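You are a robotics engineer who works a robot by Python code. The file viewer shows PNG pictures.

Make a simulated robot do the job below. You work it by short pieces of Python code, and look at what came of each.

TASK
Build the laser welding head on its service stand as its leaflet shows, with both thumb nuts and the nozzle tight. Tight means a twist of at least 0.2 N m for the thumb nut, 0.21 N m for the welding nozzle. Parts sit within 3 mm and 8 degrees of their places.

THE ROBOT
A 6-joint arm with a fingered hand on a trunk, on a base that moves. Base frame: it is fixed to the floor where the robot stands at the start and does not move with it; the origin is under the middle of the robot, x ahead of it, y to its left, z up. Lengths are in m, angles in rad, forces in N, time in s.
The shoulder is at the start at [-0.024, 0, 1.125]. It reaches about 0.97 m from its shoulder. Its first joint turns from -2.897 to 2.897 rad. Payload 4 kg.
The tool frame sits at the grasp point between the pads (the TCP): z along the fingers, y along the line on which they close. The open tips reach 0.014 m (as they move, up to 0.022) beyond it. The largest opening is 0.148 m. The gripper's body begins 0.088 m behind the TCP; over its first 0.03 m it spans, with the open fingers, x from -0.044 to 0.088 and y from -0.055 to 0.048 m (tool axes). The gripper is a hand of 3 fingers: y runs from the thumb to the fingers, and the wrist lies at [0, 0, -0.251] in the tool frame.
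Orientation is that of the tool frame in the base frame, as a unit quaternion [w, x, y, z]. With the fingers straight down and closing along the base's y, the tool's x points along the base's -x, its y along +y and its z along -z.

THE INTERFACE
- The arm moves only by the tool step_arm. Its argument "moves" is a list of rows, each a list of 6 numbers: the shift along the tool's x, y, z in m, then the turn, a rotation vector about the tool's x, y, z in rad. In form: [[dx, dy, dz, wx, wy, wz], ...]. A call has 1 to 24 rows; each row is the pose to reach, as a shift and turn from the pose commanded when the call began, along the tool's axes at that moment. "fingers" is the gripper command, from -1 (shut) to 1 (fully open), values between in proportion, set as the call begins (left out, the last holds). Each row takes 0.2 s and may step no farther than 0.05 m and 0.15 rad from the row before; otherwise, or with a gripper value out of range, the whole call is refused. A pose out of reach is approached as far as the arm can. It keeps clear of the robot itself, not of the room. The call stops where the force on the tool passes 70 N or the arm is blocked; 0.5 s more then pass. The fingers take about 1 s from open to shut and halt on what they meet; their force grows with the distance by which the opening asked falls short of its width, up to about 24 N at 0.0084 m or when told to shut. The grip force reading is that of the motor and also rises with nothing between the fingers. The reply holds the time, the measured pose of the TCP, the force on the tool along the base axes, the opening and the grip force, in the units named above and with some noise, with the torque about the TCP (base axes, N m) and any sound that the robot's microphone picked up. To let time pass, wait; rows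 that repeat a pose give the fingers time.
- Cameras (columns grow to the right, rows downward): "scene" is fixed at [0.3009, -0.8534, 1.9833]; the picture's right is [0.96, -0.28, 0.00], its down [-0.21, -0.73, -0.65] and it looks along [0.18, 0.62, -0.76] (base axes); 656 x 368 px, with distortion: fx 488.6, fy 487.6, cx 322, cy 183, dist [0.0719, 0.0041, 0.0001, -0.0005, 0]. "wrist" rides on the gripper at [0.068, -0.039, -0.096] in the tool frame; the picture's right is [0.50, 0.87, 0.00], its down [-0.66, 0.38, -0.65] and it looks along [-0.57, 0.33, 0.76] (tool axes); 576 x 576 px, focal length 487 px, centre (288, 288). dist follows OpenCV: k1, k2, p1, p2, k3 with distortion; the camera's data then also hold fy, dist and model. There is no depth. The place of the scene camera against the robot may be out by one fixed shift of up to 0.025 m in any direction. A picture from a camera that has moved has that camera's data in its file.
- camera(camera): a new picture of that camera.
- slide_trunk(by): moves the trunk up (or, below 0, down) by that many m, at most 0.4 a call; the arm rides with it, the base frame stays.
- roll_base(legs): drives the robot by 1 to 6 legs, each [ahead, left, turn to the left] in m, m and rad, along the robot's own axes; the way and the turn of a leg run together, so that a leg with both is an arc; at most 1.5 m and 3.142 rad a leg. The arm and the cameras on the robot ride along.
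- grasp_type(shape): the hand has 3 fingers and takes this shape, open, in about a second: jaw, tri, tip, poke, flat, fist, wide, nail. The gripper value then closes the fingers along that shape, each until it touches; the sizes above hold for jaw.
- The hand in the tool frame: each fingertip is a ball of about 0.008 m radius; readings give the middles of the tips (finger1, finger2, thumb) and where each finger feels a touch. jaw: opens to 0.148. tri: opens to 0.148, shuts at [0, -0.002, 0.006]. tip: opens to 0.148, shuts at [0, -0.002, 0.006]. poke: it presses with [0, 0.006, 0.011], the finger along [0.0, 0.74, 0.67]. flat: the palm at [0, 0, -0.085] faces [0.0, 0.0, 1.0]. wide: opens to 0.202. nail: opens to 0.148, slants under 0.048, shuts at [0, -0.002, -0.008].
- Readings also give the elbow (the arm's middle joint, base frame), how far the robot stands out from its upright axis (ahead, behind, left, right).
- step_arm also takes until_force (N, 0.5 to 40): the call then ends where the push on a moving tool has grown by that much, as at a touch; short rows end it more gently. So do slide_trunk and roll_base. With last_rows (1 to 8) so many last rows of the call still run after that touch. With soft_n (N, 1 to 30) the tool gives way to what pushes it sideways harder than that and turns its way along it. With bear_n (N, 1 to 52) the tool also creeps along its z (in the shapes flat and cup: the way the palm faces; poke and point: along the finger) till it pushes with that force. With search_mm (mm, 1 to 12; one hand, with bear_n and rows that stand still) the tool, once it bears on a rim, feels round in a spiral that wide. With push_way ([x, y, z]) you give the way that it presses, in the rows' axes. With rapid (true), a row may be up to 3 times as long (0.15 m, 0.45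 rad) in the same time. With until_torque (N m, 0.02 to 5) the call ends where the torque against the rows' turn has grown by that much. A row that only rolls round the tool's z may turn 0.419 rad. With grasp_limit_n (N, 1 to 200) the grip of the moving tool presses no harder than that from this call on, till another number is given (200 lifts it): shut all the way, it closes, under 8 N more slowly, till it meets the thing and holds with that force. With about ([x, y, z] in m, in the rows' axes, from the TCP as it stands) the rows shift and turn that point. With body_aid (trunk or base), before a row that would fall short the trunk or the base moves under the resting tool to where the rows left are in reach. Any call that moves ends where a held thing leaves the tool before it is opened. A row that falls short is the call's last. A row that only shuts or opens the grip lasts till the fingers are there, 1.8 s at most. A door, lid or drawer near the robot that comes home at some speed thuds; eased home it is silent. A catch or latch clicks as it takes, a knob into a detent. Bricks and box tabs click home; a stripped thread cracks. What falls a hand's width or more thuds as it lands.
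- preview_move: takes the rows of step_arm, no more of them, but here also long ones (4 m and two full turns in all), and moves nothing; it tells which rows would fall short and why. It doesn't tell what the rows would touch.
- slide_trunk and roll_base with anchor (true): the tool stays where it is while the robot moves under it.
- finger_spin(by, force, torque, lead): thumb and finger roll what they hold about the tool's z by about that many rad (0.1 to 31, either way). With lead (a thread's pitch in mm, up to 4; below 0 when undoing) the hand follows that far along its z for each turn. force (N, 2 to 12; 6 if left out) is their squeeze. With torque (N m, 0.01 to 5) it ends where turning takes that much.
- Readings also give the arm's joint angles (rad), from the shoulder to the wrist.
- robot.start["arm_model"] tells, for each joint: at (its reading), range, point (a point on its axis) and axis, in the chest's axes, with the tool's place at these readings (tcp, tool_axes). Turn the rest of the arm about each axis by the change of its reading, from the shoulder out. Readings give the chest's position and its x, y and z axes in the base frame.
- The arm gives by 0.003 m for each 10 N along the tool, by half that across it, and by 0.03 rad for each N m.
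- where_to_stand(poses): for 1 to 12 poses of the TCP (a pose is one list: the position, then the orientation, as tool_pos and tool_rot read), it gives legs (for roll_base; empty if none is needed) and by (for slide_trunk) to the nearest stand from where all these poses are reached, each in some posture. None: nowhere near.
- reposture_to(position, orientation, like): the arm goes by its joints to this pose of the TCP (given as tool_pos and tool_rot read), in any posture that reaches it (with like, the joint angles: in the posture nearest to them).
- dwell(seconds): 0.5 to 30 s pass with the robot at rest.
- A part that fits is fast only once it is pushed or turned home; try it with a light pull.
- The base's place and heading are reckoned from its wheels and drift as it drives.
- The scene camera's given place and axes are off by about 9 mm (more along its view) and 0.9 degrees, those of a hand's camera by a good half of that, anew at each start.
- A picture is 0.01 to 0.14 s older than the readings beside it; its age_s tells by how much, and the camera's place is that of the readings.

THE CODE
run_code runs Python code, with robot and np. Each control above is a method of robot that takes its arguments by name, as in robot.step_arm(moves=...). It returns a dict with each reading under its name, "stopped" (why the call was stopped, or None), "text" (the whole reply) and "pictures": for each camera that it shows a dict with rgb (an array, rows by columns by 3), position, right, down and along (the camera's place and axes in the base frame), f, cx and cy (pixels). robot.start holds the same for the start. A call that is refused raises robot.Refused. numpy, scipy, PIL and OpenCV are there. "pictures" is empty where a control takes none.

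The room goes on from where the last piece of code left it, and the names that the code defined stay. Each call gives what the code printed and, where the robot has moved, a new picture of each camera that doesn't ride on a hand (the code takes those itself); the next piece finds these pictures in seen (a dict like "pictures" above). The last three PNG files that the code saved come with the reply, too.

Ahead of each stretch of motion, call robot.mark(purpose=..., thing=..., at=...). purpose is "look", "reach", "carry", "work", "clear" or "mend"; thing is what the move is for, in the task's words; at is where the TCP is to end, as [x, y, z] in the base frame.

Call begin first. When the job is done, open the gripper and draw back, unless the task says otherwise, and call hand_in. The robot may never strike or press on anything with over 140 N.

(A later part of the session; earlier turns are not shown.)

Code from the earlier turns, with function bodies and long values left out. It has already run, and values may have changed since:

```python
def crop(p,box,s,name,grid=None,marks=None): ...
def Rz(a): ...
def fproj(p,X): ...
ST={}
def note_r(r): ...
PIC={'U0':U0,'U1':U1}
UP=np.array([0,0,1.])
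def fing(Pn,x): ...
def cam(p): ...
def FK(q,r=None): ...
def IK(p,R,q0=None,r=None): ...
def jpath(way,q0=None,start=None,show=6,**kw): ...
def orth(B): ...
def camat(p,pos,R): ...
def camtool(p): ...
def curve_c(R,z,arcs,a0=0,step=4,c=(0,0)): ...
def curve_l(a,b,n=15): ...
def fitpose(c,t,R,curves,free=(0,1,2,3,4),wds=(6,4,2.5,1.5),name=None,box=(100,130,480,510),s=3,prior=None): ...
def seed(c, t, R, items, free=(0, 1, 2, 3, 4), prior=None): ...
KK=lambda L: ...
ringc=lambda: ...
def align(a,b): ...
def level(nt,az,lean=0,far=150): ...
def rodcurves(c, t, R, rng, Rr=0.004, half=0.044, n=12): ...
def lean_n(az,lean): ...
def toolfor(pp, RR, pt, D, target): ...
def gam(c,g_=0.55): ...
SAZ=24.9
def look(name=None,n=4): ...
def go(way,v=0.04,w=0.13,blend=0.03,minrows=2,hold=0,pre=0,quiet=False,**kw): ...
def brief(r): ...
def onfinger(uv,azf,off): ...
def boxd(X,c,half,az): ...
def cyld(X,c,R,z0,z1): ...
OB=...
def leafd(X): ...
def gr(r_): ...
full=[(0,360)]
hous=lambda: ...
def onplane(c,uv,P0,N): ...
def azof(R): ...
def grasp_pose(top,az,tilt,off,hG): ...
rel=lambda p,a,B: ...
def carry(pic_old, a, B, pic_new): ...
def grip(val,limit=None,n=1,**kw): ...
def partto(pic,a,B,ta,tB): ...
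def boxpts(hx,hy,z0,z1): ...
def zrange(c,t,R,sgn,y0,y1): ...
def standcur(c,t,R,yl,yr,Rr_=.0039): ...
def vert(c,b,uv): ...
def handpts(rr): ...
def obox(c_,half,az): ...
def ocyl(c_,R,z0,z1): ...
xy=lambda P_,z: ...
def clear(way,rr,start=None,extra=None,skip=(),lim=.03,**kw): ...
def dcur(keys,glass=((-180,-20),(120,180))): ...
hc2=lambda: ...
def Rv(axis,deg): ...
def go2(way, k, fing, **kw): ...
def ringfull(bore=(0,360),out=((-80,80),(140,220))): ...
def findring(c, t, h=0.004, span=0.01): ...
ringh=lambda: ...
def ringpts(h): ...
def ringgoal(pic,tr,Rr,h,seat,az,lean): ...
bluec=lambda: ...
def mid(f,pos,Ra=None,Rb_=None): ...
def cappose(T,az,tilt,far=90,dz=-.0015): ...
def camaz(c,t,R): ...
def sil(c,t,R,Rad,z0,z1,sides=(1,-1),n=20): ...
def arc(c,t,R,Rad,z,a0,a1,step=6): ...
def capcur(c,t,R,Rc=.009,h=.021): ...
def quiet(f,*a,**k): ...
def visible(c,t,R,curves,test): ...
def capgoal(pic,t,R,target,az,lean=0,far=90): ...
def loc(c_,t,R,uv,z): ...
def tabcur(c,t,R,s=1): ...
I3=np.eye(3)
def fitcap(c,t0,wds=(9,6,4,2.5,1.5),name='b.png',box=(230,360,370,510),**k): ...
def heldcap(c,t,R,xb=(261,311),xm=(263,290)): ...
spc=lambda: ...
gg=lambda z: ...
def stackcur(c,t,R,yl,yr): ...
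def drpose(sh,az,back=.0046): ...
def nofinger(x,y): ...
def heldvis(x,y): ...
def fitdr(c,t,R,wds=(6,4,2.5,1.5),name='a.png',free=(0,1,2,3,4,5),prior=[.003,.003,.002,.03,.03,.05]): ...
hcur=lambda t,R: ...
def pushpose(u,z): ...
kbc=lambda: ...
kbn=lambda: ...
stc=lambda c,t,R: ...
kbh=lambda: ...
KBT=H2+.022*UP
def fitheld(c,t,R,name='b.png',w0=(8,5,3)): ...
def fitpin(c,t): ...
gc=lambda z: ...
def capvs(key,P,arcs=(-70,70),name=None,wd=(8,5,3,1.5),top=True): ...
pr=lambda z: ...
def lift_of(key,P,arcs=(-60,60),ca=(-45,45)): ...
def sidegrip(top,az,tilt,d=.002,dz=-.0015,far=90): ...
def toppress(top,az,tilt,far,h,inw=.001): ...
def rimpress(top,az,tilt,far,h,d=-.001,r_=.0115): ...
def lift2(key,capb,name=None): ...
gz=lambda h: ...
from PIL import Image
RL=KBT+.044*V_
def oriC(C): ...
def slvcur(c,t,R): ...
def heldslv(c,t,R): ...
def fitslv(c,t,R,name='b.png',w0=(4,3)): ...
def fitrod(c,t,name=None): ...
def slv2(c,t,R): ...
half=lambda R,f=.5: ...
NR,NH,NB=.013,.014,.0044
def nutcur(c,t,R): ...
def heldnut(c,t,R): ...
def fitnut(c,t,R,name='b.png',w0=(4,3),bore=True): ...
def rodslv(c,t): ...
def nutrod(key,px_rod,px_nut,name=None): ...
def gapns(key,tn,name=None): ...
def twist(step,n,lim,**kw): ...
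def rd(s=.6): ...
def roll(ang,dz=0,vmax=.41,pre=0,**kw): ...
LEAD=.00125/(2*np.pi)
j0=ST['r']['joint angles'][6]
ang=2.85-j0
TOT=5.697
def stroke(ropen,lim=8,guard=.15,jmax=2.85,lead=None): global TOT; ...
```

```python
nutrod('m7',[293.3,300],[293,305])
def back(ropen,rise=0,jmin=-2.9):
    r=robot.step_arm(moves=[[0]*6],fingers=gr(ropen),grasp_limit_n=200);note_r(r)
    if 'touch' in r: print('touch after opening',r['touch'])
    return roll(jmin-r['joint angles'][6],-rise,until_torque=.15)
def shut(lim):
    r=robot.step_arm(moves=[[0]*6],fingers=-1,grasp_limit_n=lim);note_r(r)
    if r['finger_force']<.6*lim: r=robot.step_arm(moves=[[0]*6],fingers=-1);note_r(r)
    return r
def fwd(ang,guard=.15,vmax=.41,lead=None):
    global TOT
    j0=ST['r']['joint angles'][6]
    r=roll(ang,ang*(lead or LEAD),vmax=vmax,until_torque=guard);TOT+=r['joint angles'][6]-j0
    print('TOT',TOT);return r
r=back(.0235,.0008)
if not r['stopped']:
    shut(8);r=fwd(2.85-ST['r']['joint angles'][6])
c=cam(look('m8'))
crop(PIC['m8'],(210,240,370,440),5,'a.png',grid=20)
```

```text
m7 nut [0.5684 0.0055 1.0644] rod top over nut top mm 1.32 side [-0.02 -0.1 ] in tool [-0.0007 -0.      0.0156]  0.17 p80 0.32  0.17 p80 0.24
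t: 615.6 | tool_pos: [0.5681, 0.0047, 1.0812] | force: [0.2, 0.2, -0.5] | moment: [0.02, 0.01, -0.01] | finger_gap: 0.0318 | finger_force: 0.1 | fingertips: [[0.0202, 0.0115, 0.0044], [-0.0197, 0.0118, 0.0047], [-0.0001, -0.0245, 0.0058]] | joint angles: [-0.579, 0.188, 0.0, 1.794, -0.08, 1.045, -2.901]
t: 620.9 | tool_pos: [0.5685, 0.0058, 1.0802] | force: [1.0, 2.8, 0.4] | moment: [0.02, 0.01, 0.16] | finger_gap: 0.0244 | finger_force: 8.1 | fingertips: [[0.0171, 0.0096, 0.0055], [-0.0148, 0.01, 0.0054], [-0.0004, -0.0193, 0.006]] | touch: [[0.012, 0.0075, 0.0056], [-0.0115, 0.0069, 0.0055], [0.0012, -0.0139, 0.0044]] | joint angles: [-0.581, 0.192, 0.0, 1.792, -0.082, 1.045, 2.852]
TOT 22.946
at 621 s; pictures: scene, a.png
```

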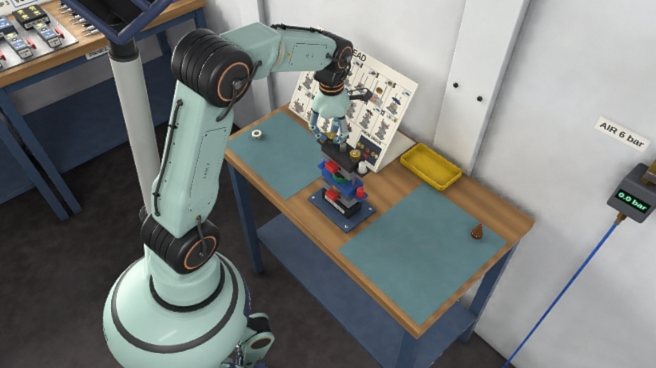

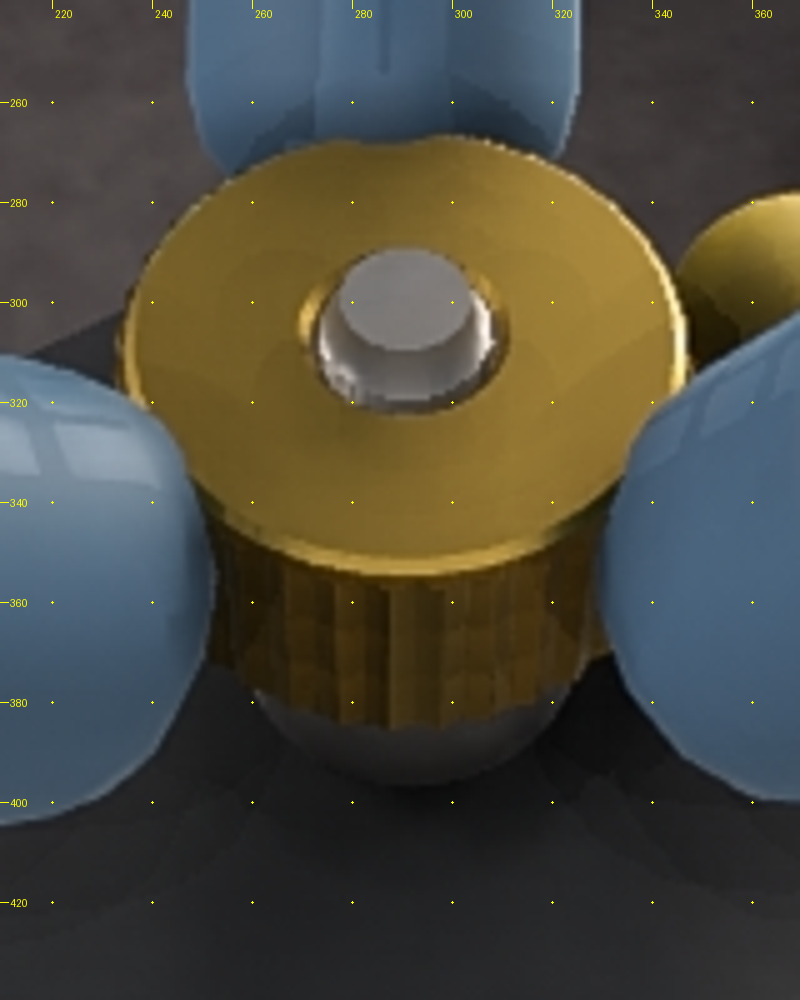

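```python
tn=nutrod('m8',[290.5,299.3],[290.5,306.5],'c.png');gapns('m8',tn,'b.png')
gapns('m7',nutrod('m7',[293.3,300],[293,305]))
gapns('m5',nutrod('m5',[294,309.5],[293.5,308.5]))
gapns('m4',nutrod('m4',[295,313],[295,308.5]))
Image.fromarray(PIC['m8']['rgb']).save('a.png')
clear([],.019,skip=('rodL','slL'))
```

```text
m8 nut [0.5686 0.005  1.0621] rod top over nut top mm 2.22 side [-0.01 -0.07] in tool [-0.0003  0.0004  0.016 ]  0.14 p80 0.27  0.22 p80 0.29
m8 nut bottom over sleeve bottom mm 13.54  0.36 p80 0.73
m7 nut [0.5684 0.0055 1.0644] rod top over nut top mm 1.32 side [-0.02 -0.1 ] in tool [-0.0007 -0.      0.0156]  0.17 p80 0.32  0.17 p80 0.24
m7 nut bottom over sleeve bottom mm 13.66  0.38 p80 0.49
m5 nut [0.568  0.0062 1.0665] rod top over nut top mm -0.99 side [-0.01 -0.05] in tool [-0.0004 -0.0003  0.0164]  0.14 p80 0.34  0.08 p80 0.14
m5 nut bottom over sleeve bottom mm 12.87  0.27 p80 0.47
m4 nut [0.5691 0.0056 1.0687] rod top over nut top mm -2.24 side [0.04 0.05] in tool [-0.0004 -0.0005  0.0164]  0.09 p80 0.32  0.31 p80 0.46
m4 nut bottom over sleeve bottom mm 14.68  0.22 p80 0.32
clear {'kbS': (13, 'f20', 0.0), 'kbT': (27, 'f20', 0.0), 'studS': (3, 'f10', 0.0), 'ycapS': (8, 'f20', 0.0)}
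at 621 s; pictures: c.png, b.png, a.png
```

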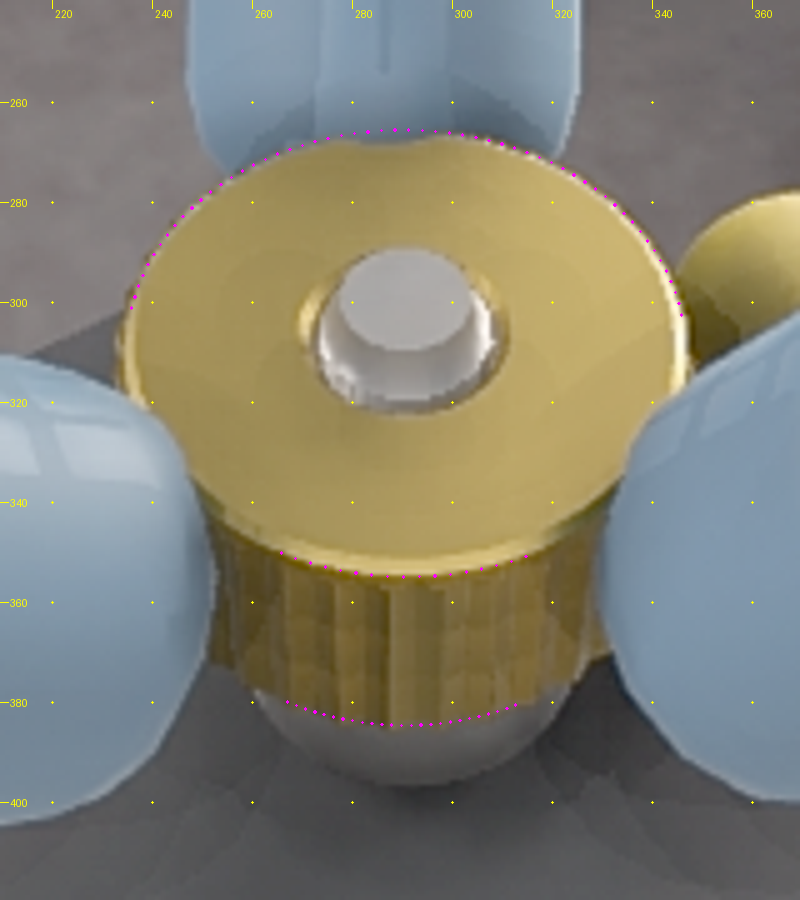

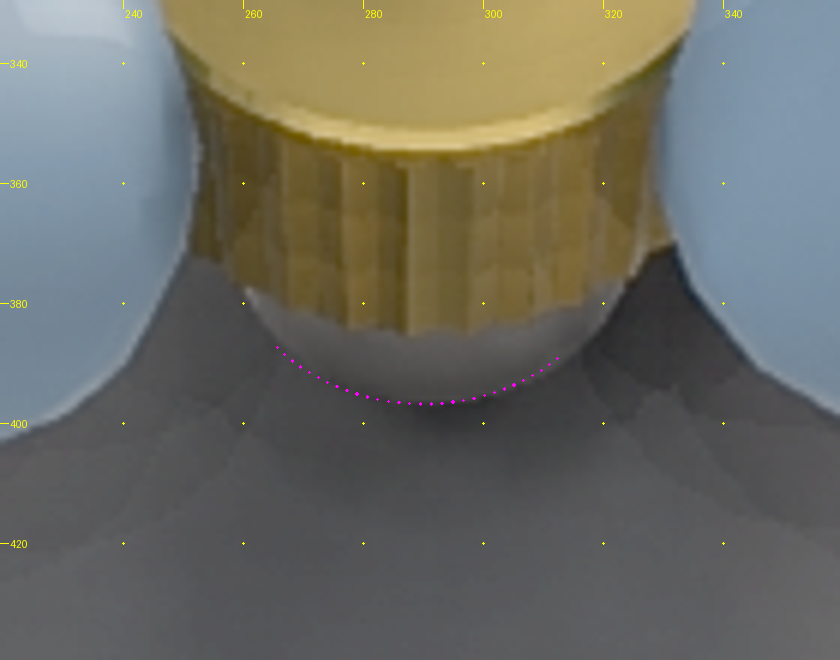

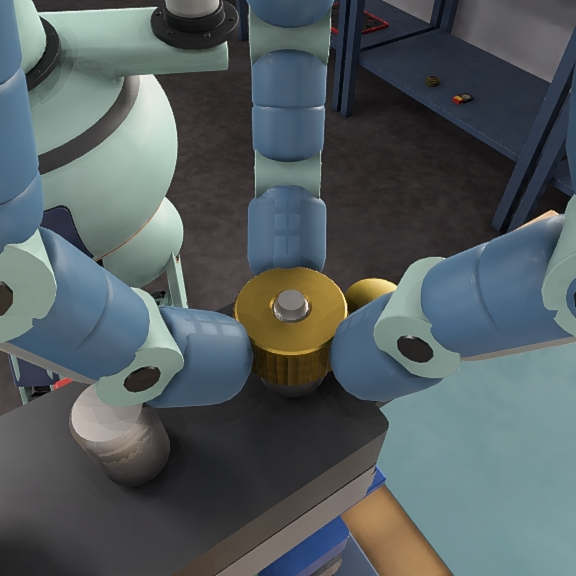

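```python
RS=Rz(SAZ) if abs(Rz(90)[0,0])<1e-6 else Rz(np.radians(SAZ))
def blkedges():
    return np.vstack([curve_l([-.028,-.056,0],[-.028,.056,0],50)[0],curve_l([.028,-.056,0],[.028,.056,0],50)[0],curve_l([-.028,.056,0],[.028,.056,0],25)[0],curve_l([-.028,-.056,0],[.028,-.056,0],25)[0],curve_c(.007,.024,full,step=15)[0],curve_c(.009,.009,full,step=15,c=(0,.072))[0],curve_c(.009,.009,full,step=15,c=(0,-.072))[0],curve_l([.028,-.056,-.022],[.028,.056,-.022],50)[0],curve_l([-.028,-.056,-.022],[-.028,.056,-.022],50)[0]])
for k,nm in(('m2','a.png'),('m8','b.png'),('n2','c.png')):
    c_=cam(PIC[k]);crop(gam(c_),(0,260,460,576),2.4,nm,marks=fproj(c_,blkedges()@RS.T+KBT))
```

```text
at 621 s; pictures: a.png, b.png, c.png
```

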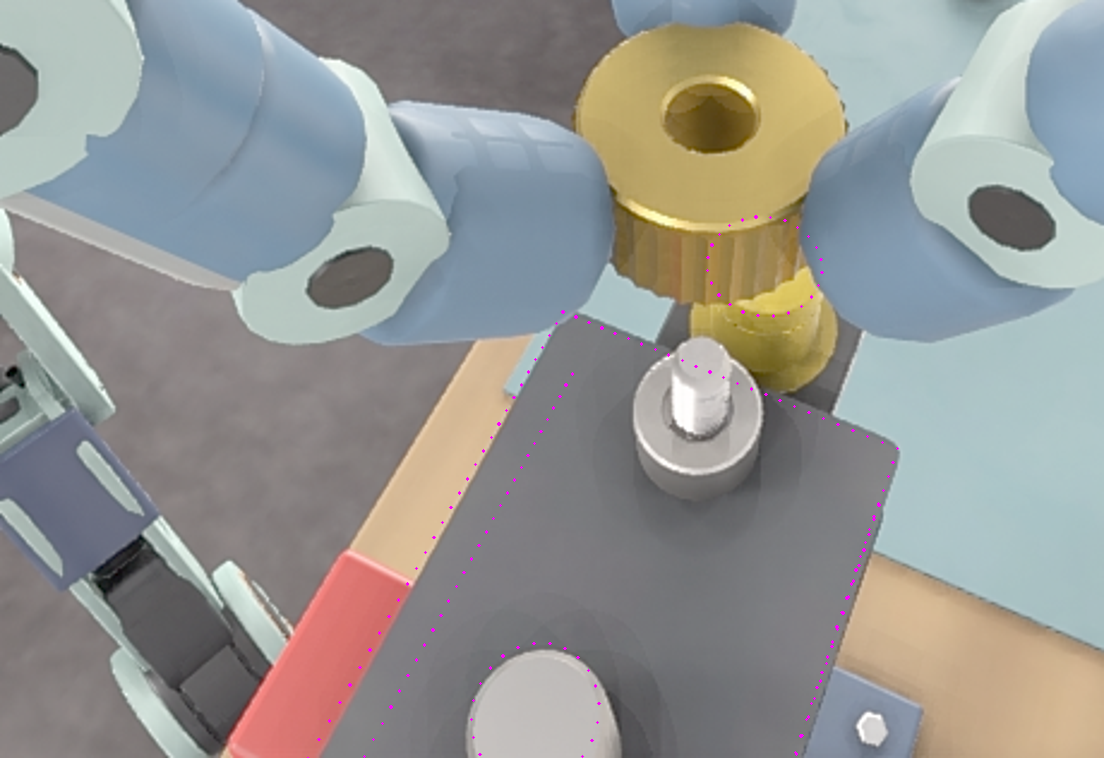

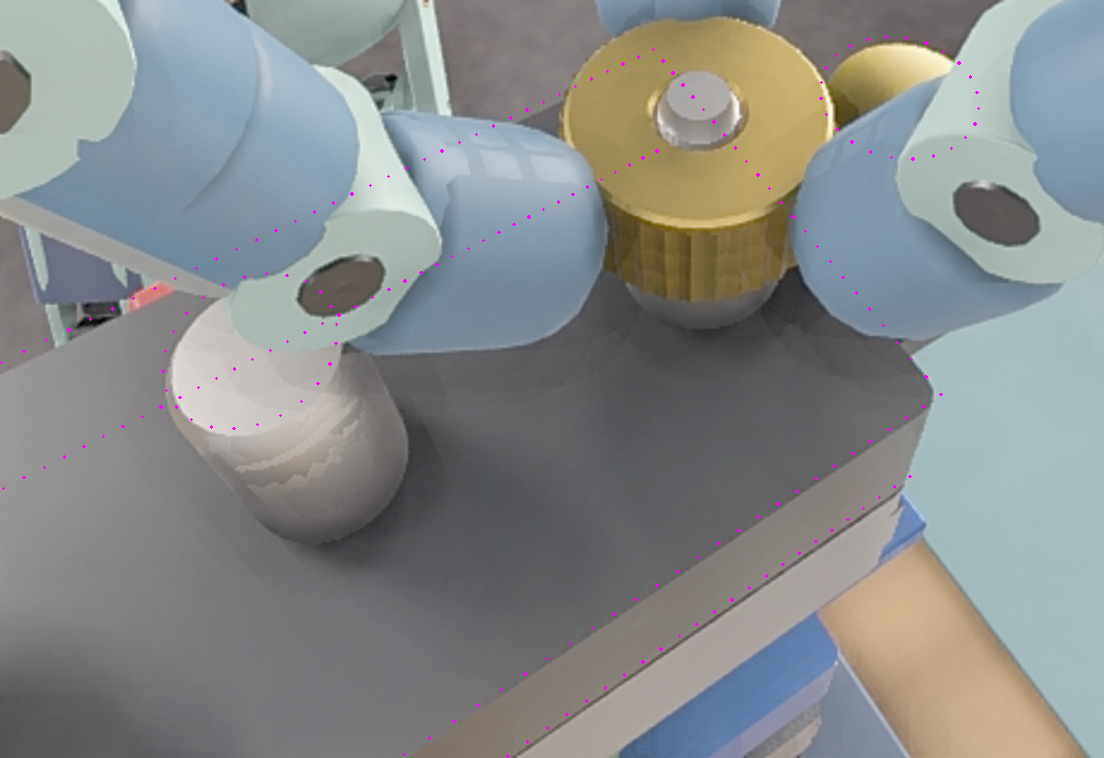

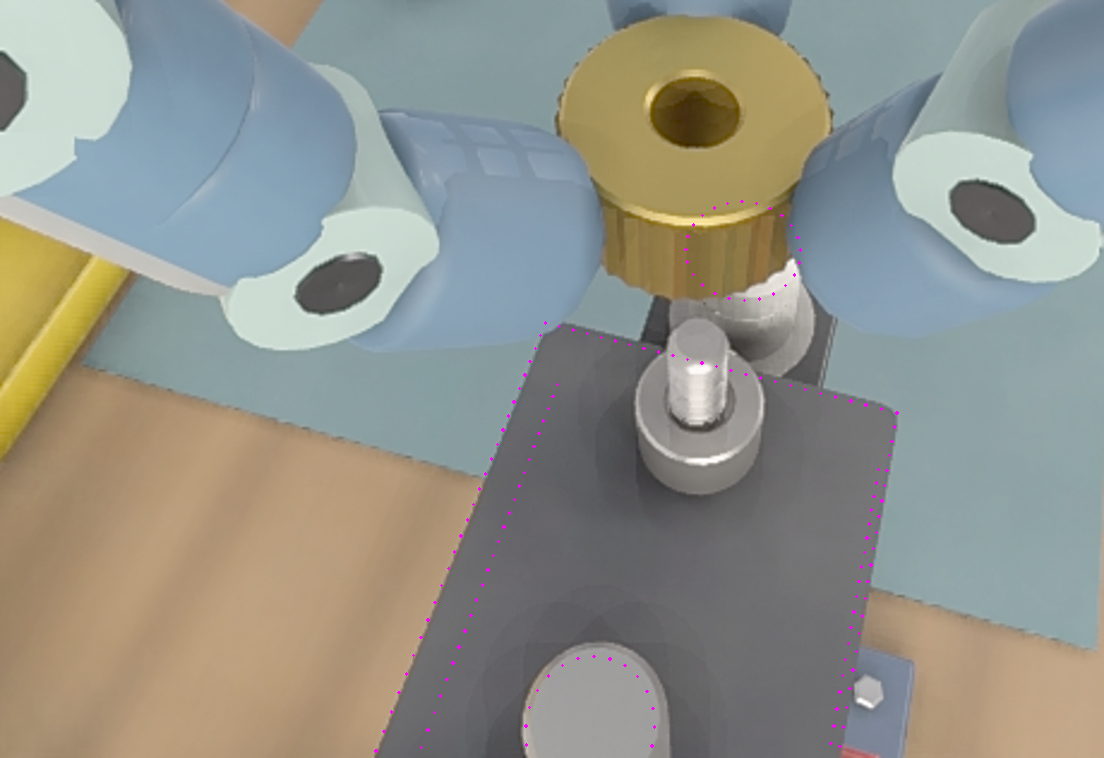

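```python
cur_m2=[curve_l([-.028,.05,-.0003],[-.028,-.005,-.0003],30),curve_l([.028,.05,-.0003],[.028,.005,-.0003],30),curve_l([-.024,.056,-.0003],[-.012,.056,-.0003],10),curve_l([.012,.056,-.0003],[.024,.056,-.0003],10)]
c_=cam(PIC['m2']);cs=visible(c_,KBT,RS,[curve_c(.007,.024,full,step=8)],lambda x,y:y<570)+sil(c_,KBT+0,RS,.009,.002,.011,n=2)[:0]
t_,R_=fitpose(gam(c_),KBT,RS,cur_m2+cs+[curve_c(.009,.0115,[(150,420)],step=8,c=(0,.044))],free=(0,1,2,3,4,5),wds=(6,4,2.5,1.5),name='a.png',box=(80,360,400,576),s=3)
cur_n2=[curve_l([-.028,-.05,-.0003],[-.028,-.005,-.0003],30),curve_l([.028,-.05,-.0003],[.028,.005,-.0003],30),curve_l([-.024,-.056,-.0003],[-.012,-.056,-.0003],10),curve_l([.012,-.056,-.0003],[.024,-.056,-.0003],10)]
c_=cam(PIC['n2']);cs=visible(c_,KBT,RS,[curve_c(.007,.024,full,step=8)],lambda x,y:y<570)
t_,R_=fitpose(gam(c_),KBT,RS,cur_n2+cs+[curve_c(.009,.0115,[(-30,240)],step=8,c=(0,-.044))],free=(0,1,2,3,4,5),wds=(6,4,2.5,1.5),name='b.png',box=(80,360,400,576),s=3)
c_=cam(PIC['m8'])
cur8=[curve_l([.028,.05,-.0003],[.028,-.01,-.0003],30),curve_l([.028,.05,-.022],[.028,.005,-.022],30),curve_l([-.028,-.016,-.0003],[-.028,-.028,-.0003],8)]+visible(c_,KBT,RS,[curve_c(.007,.024,full,step=8)],lambda x,y:y>412 or x<85)+arc(c_,KBT,RS,.008,.0003,-70,70)
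t_,R_=fitpose(gam(c_),KBT,RS,cur8,free=(0,1,2,3,4,5),wds=(6,4,2.5,1.5),name='c.png',box=(0,340,400,576),s=3)
```

```text
fit [ 0.5889 -0.0351  1.0529] rot [ 1.62 -0.83  0.2 ] med 0.12 p80 0.26 sd [0.0001 0.0001 0.0003 0.0031 0.0029 0.002 ]
fit [ 0.588  -0.0363  1.0525] rot [ 0.8   0.6  -0.17] med 0.12 p80 0.39 sd [0.0001 0.0001 0.0003 0.0028 0.0033 0.002 ]
fit [ 0.5874 -0.0352  1.0488] rot [ 1.04 -1.28 -0.52] med 0.08 p80 0.36 sd [0.0001 0.0001 0.0002 0.0047 0.0021 0.0021]
at 621 s; pictures: a.png, b.png, c.png
```

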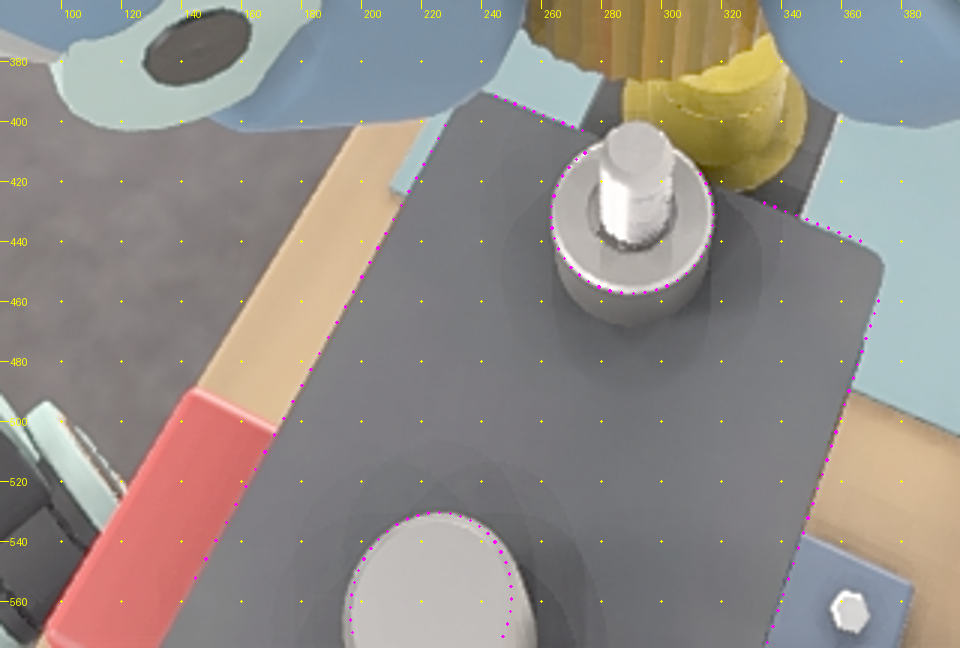

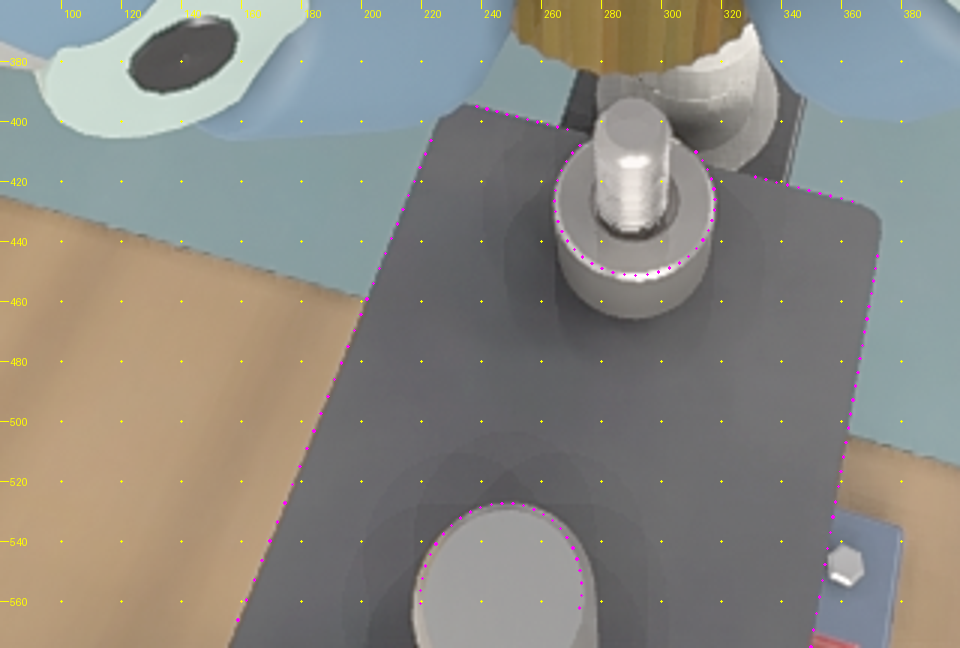

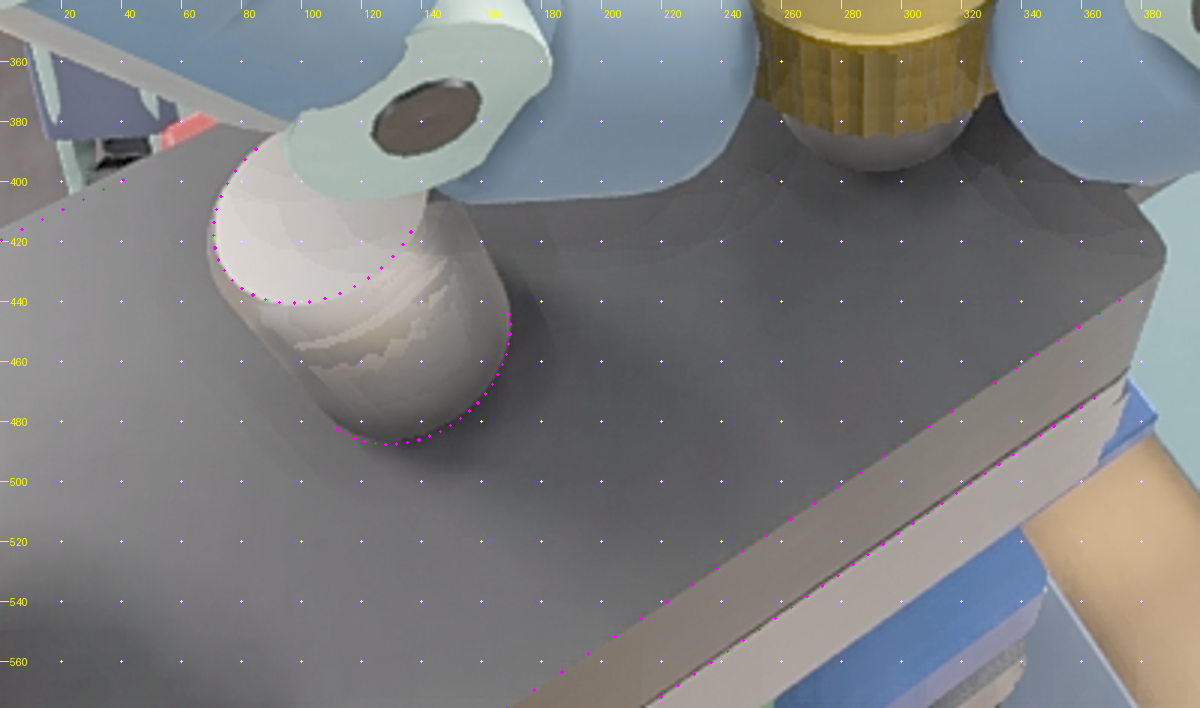

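```python
r=back(.0235,-.0006,jmin=-1.4)
if not r['stopped']:
    shut(24)
    j0=ST['r']['joint angles'][6]
    rows=[[0,0,float(LEAD*a),0,0,float(a)] for a in np.cumsum([.06]+[.12]*23)]
    r=robot.step_arm(moves=rows,until_torque=.28);note_r(r);brief(r);TOT+=r['joint angles'][6]-j0;print(TOT)
c=cam(look('m9'))
crop(PIC['m9'],(210,240,370,440),5,'a.png',grid=20)
```

```text
t: 624.5 | tool_pos: [0.5684, 0.0045, 1.0796] | force: [0.1, 0.2, 0.2] | moment: [0.02, -0.01, 0.04] | finger_gap: 0.0311 | finger_force: 0.1 | fingertips: [[0.0195, 0.0121, 0.0052], [-0.0204, 0.0121, 0.006], [0.0005, -0.0231, 0.006]] | joint angles: [-0.576, 0.192, 0.0, 1.792, -0.073, 1.044, -1.408]
t: 633.5 | tool_pos: [0.5682, 0.0043, 1.0801] | force: [-0.3, 1.1, -0.8] | moment: [0.04, -0.09, 0.29] | finger_gap: 0.0218 | finger_force: 24.1 | fingertips: [[0.0172, 0.0091, 0.0058], [-0.0144, 0.0101, 0.0052], [-0.0007, -0.0177, 0.0043]] | touch: [[0.0128, 0.0071, 0.0063], [-0.0107, 0.0078, 0.0051], [0.0003, -0.0132, 0.0054]] | joint angles: [-0.579, 0.192, 0.0, 1.798, -0.082, 1.04, 1.408]
25.759
at 634 s; pictures: scene, a.png
```

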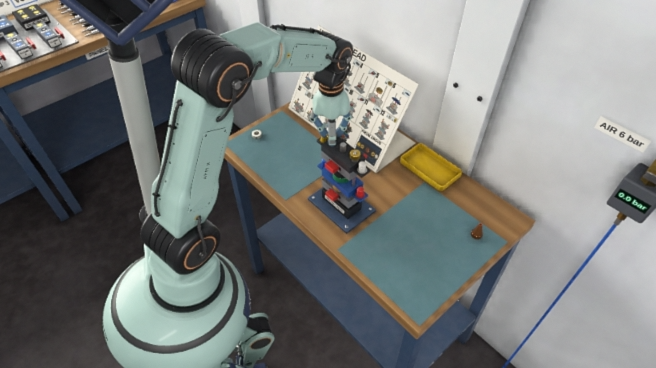

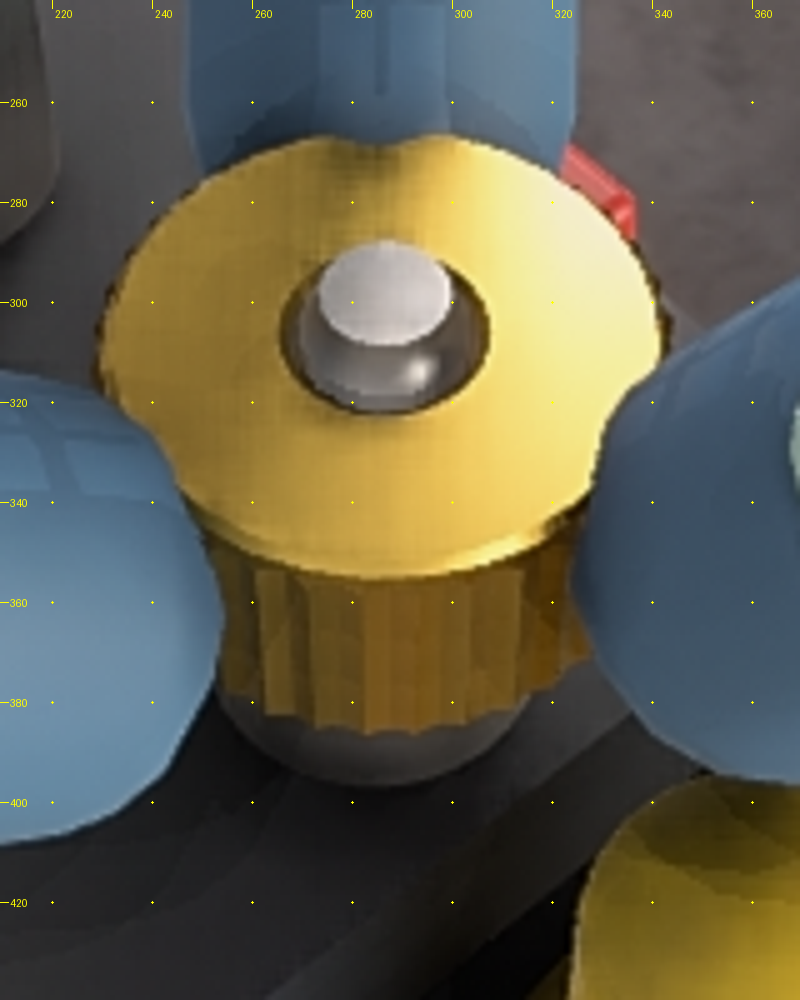

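```python
tn=nutrod('m9',[286.5,298],[286.5,306.5],'c.png');gapns('m9',tn,'b.png')
M=[]
for i in range(6):
    q=robot.camera(camera='wrist')
    if 'moment' in q: M.append(q['moment'])
print(M, list(q.keys()))
Image.fromarray(PIC['m9']['rgb']).save('a.png')
```

```text
m9 nut [0.5685 0.0029 1.0622] rod top over nut top mm 2.62 side [-0.07  0.02] in tool [0.0003 0.0012 0.0161]  0.18 p80 0.33  0.37 p80 0.46
m9 nut bottom over sleeve bottom mm 13.29  0.39 p80 0.53
[] ['stopped', 'text', 'taken', 'pictures']
at 634 s; pictures: c.png, b.png, a.png
```

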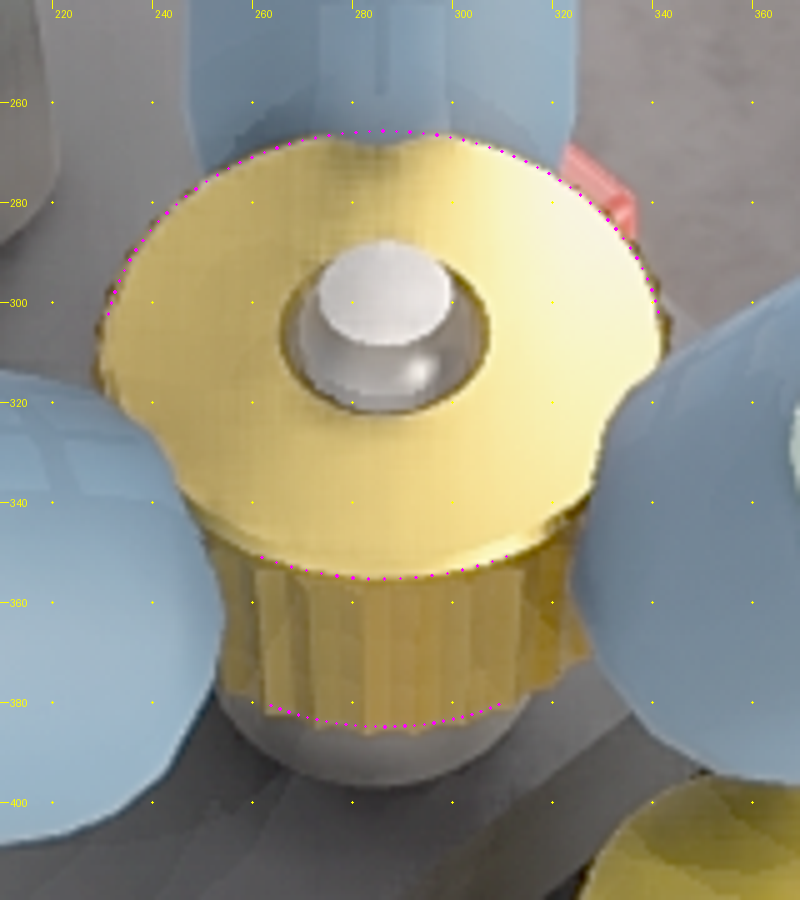

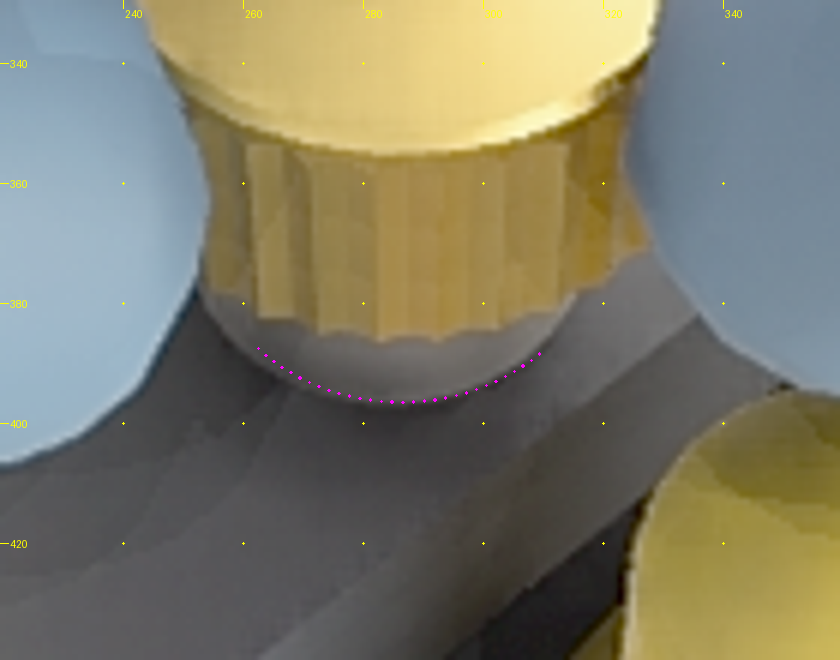

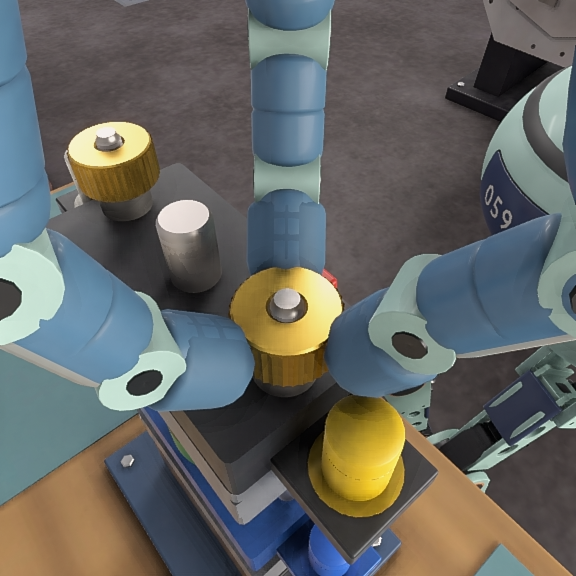

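```python
for i in range(3):
    r=robot.dwell(seconds=.5);note_r(r);print(r['moment'],r['mean force'],r.get('heard'))
```

```text
[-0.01, -0.1, 0.28] [-0.06, 0.64, -0.09] None
[0.05, -0.1, 0.3] [-0.12, 1.4, 0.09] None
[0.05, -0.1, 0.28] [-0.23, 1.73, 0.14] None
at 635 s; pictures: scene
```

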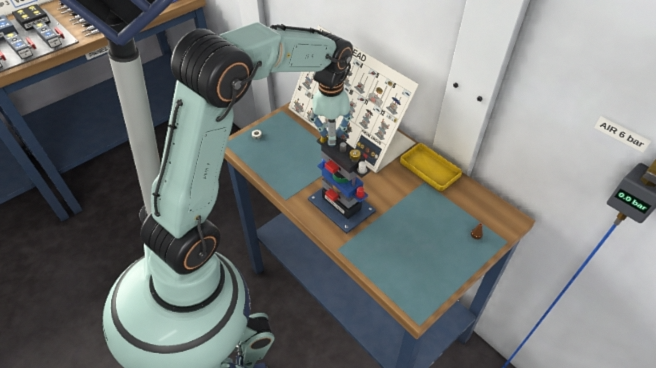

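```python
OB['nutL']=ocyl(RL,.0135,RL[2]+.012,RL[2]+.026)
p0,R0=ST['cmd'];C0=azof(R0);print(C0)
up=(p0+.03*UP,R0)
gs=(np.array([.6067,-.0755,1.0775]),oriC(100));hv=(gs[0]+.034*UP,gs[1])
clear([up,hv],.024,skip=('nutL','slL','rodL'));jpath([up,hv])
robot.mark(purpose='clear',thing='thumb nut',at=up[0].tolist())
grip(gr(.0245),limit=200)
go([up],v=.02)
robot.mark(purpose='reach',thing='thumb nut',at=gs[0].tolist())
go([hv],v=.03,w=.14)
c=cam(look('k0'))
t0=np.array([.6067,-.0755,1.0618])
nc=lambda t:arc(c,t,I3,NR-.0001,NH-.0004,85,275,4)+arc(c,t,I3,NR,NH-.0007,-85,85,4)+arc(c,t,I3,NR+.0002,.0008,-60,60,4)
t0,_=fitpose(gam(c),t0,I3,nc(t0),free=(0,1),wds=(8,5,3,2))
t0,_=fitpose(gam(c),t0,I3,nc(t0),free=(0,1,2),wds=(2,1.5),name='b.png',box=(215,320,365,470),s=6)
Image.fromarray(PIC['k0']['rgb']).save('a.png')
```

```text
44.555761708689914
clear {'rodR': (16, 'f20', 6.75), 'kbS': (13, 'f20', 0.0), 'kbT': (27, 'f20', 0.0), 'studS': (12, 'f20', 0.0), 'ycapS': (3, 'th0', 0.0), 'nutR': (19, 'f20', 5.75)}
rows 10 bad 0 min|j5| 1.04 max step [0.03 0.02 0.   0.02 0.   0.04 0.15] end [-0.38  0.15  0.    1.73 -0.05  1.13  0.22]
t: 636.3 | tool_pos: [0.5691, 0.0052, 1.0793] | force: [0.3, 0.7, -0.9] | mean force: [-0.37, 0.29, 0.34] | moment: [-0.01, -0.01, -0.02] | finger_gap: 0.0322 | finger_force: 0.0 | fingertips: [[0.0215, 0.0123, 0.0062], [-0.0213, 0.0122, 0.006], [-0.0006, -0.0241, 0.0067]] | joint angles: [-0.579, 0.192, 0.0, 1.794, -0.082, 1.042, 1.419]
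t: 637.2 | tool_pos: [0.5688, 0.0023, 1.11] | force: [1.0, 0.3, 0.0] | moment: [-0.01, -0.01, 0.02] | finger_gap: 0.0328 | finger_force: 0.0 | fingertips: [[0.0215, 0.0123, 0.0062], [-0.0213, 0.0122, 0.006], [-0.0006, -0.0241, 0.0067]] | joint angles: [-0.583, 0.162, 0.0, 1.744, -0.079, 1.122, 1.415]
  err mm [ 1.1 -0.2  0.9] deg [-0.02  0.02 -0.71]
t: 639.4 | tool_pos: [0.6071, -0.0737, 1.1121] | force: [1.2, -0.2, 0.2] | moment: [0.04, 0.0, -0.01] | finger_gap: 0.0328 | finger_force: 0.1 | fingertips: [[0.0215, 0.0123, 0.0062], [-0.0213, 0.0122, 0.006], [-0.0006, -0.0241, 0.0067]] | joint angles: [-0.379, 0.152, 0.0, 1.733, -0.047, 1.133, 0.232]
  err mm [0.9 1.  0.2] deg [ 0.58  0.15 -0.82]
fit [ 0.6077 -0.0745  1.0618] rot [0. 0. 0.] med 0.26 p80 0.61 sd [0. 0.]
fit [ 0.6078 -0.0746  1.0616] rot [0. 0. 0.] med 0.21 p80 0.52 sd [0.0001 0.0001 0.0003]
at 639 s; pictures: scene, b.png, a.png
```

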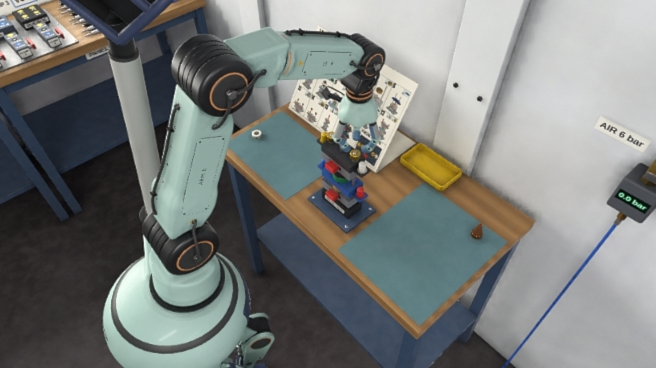

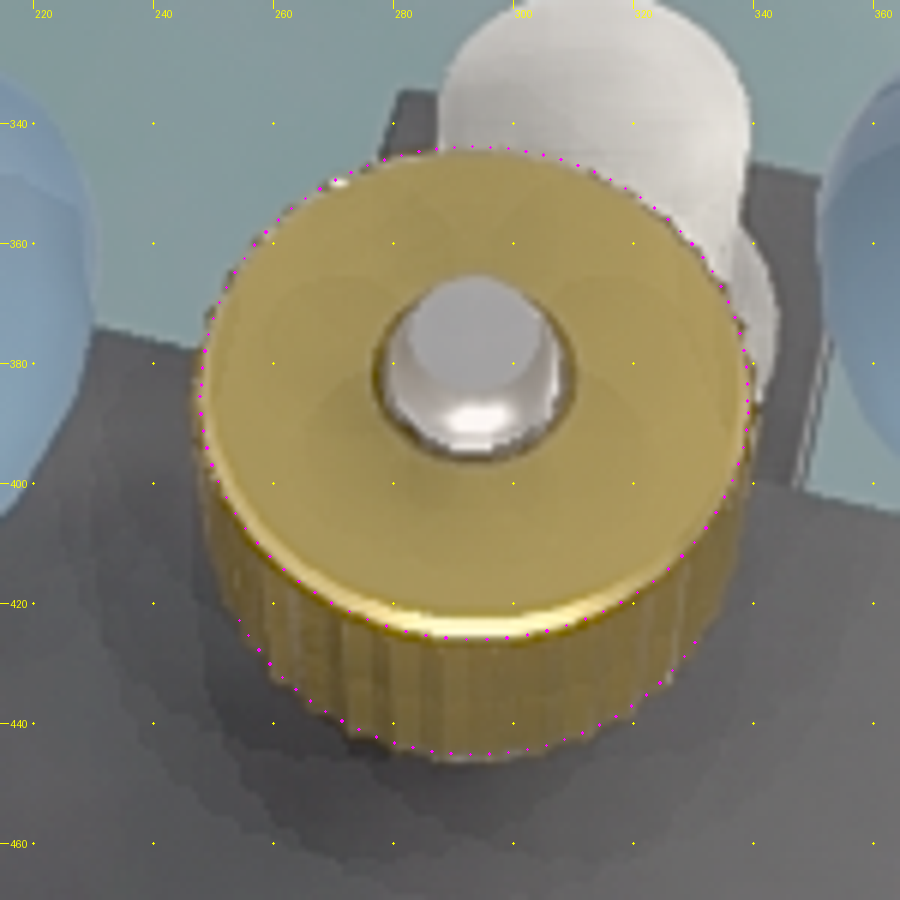

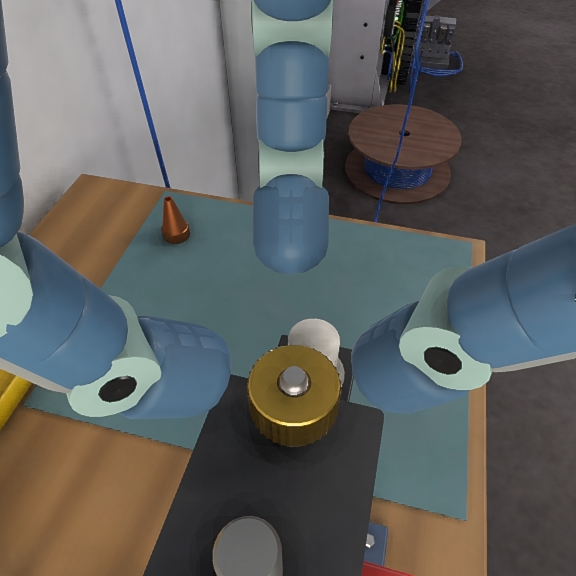

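```python
gs=(t0+.0155*UP,oriC(100))
go([gs],v=.02)
robot.mark(purpose='work',thing='thumb nut',at=gs[0].tolist())
r=shut(24);brief(r)
look('k1')
j0=ST['r']['joint angles'][6]
rows=[[0,0,float(LEAD*a),0,0,float(a)] for a in np.cumsum([.04]*5+[.07]*19)]
r=robot.step_arm(moves=rows,until_torque=.28);note_r(r);brief(r);print(r['joint angles'][6]-j0)
look('k2')
crop(PIC['k1'],(210,240,370,440),4,'a.png',grid=20);crop(PIC['k2'],(210,240,370,440),4,'b.png',grid=20)
```

```text
t: 640.2 | tool_pos: [0.6061, -0.0753, 1.0784] | force: [0.6, -0.3, -0.3] | moment: [0.02, 0.0, 0.0] | finger_gap: 0.0328 | finger_force: 0.1 | fingertips: [[0.0215, 0.0123, 0.0062], [-0.0213, 0.0122, 0.006], [-0.0006, -0.0241, 0.0067]] | joint angles: [-0.382, 0.18, 0.0, 1.799, -0.065, 1.038, 0.234]
  err mm [-1.9 -1.6  0.6] deg [-0.29 -0.19  0.16]
t: 641.3 | tool_pos: [0.6069, -0.0749, 1.0769] | force: [1.6, 0.7, 0.1] | mean force: [0.3, 0.05, 0.42] | moment: [0.03, -0.02, -0.02] | finger_gap: 0.0237 | finger_force: 17.1 | fingertips: [[0.0154, 0.0091, 0.0048], [-0.0144, 0.0083, 0.0054], [-0.0002, -0.0184, 0.0041]] | touch: [[0.0117, 0.0072, 0.0055], [-0.0118, 0.007, 0.0047], [-0.0005, -0.0135, 0.0051]] | joint angles: [-0.382, 0.182, 0.0, 1.798, -0.065, 1.037, 0.234]
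t: 643.7 | tool_pos: [0.6069, -0.0761, 1.0781] | force: [-0.1, 0.8, 0.0] | moment: [0.02, -0.03, 0.28] | finger_gap: 0.0231 | finger_force: 23.5 | fingertips: [[0.0176, 0.0054, 0.0051], [-0.0133, 0.0114, 0.0053], [-0.0002, -0.0184, 0.0041]] | touch: [[0.0145, 0.0048, 0.0051], [-0.009, 0.0081, 0.0049], [0.001, -0.0133, 0.0049]] | joint angles: [-0.38, 0.185, 0.0, 1.796, -0.061, 1.042, 0.538] | stopped in row 8: the torque grew by the amount asked; the commanded pose is now the measured one
0.30400000000000005
at 644 s; pictures: scene, a.png, b.png
```

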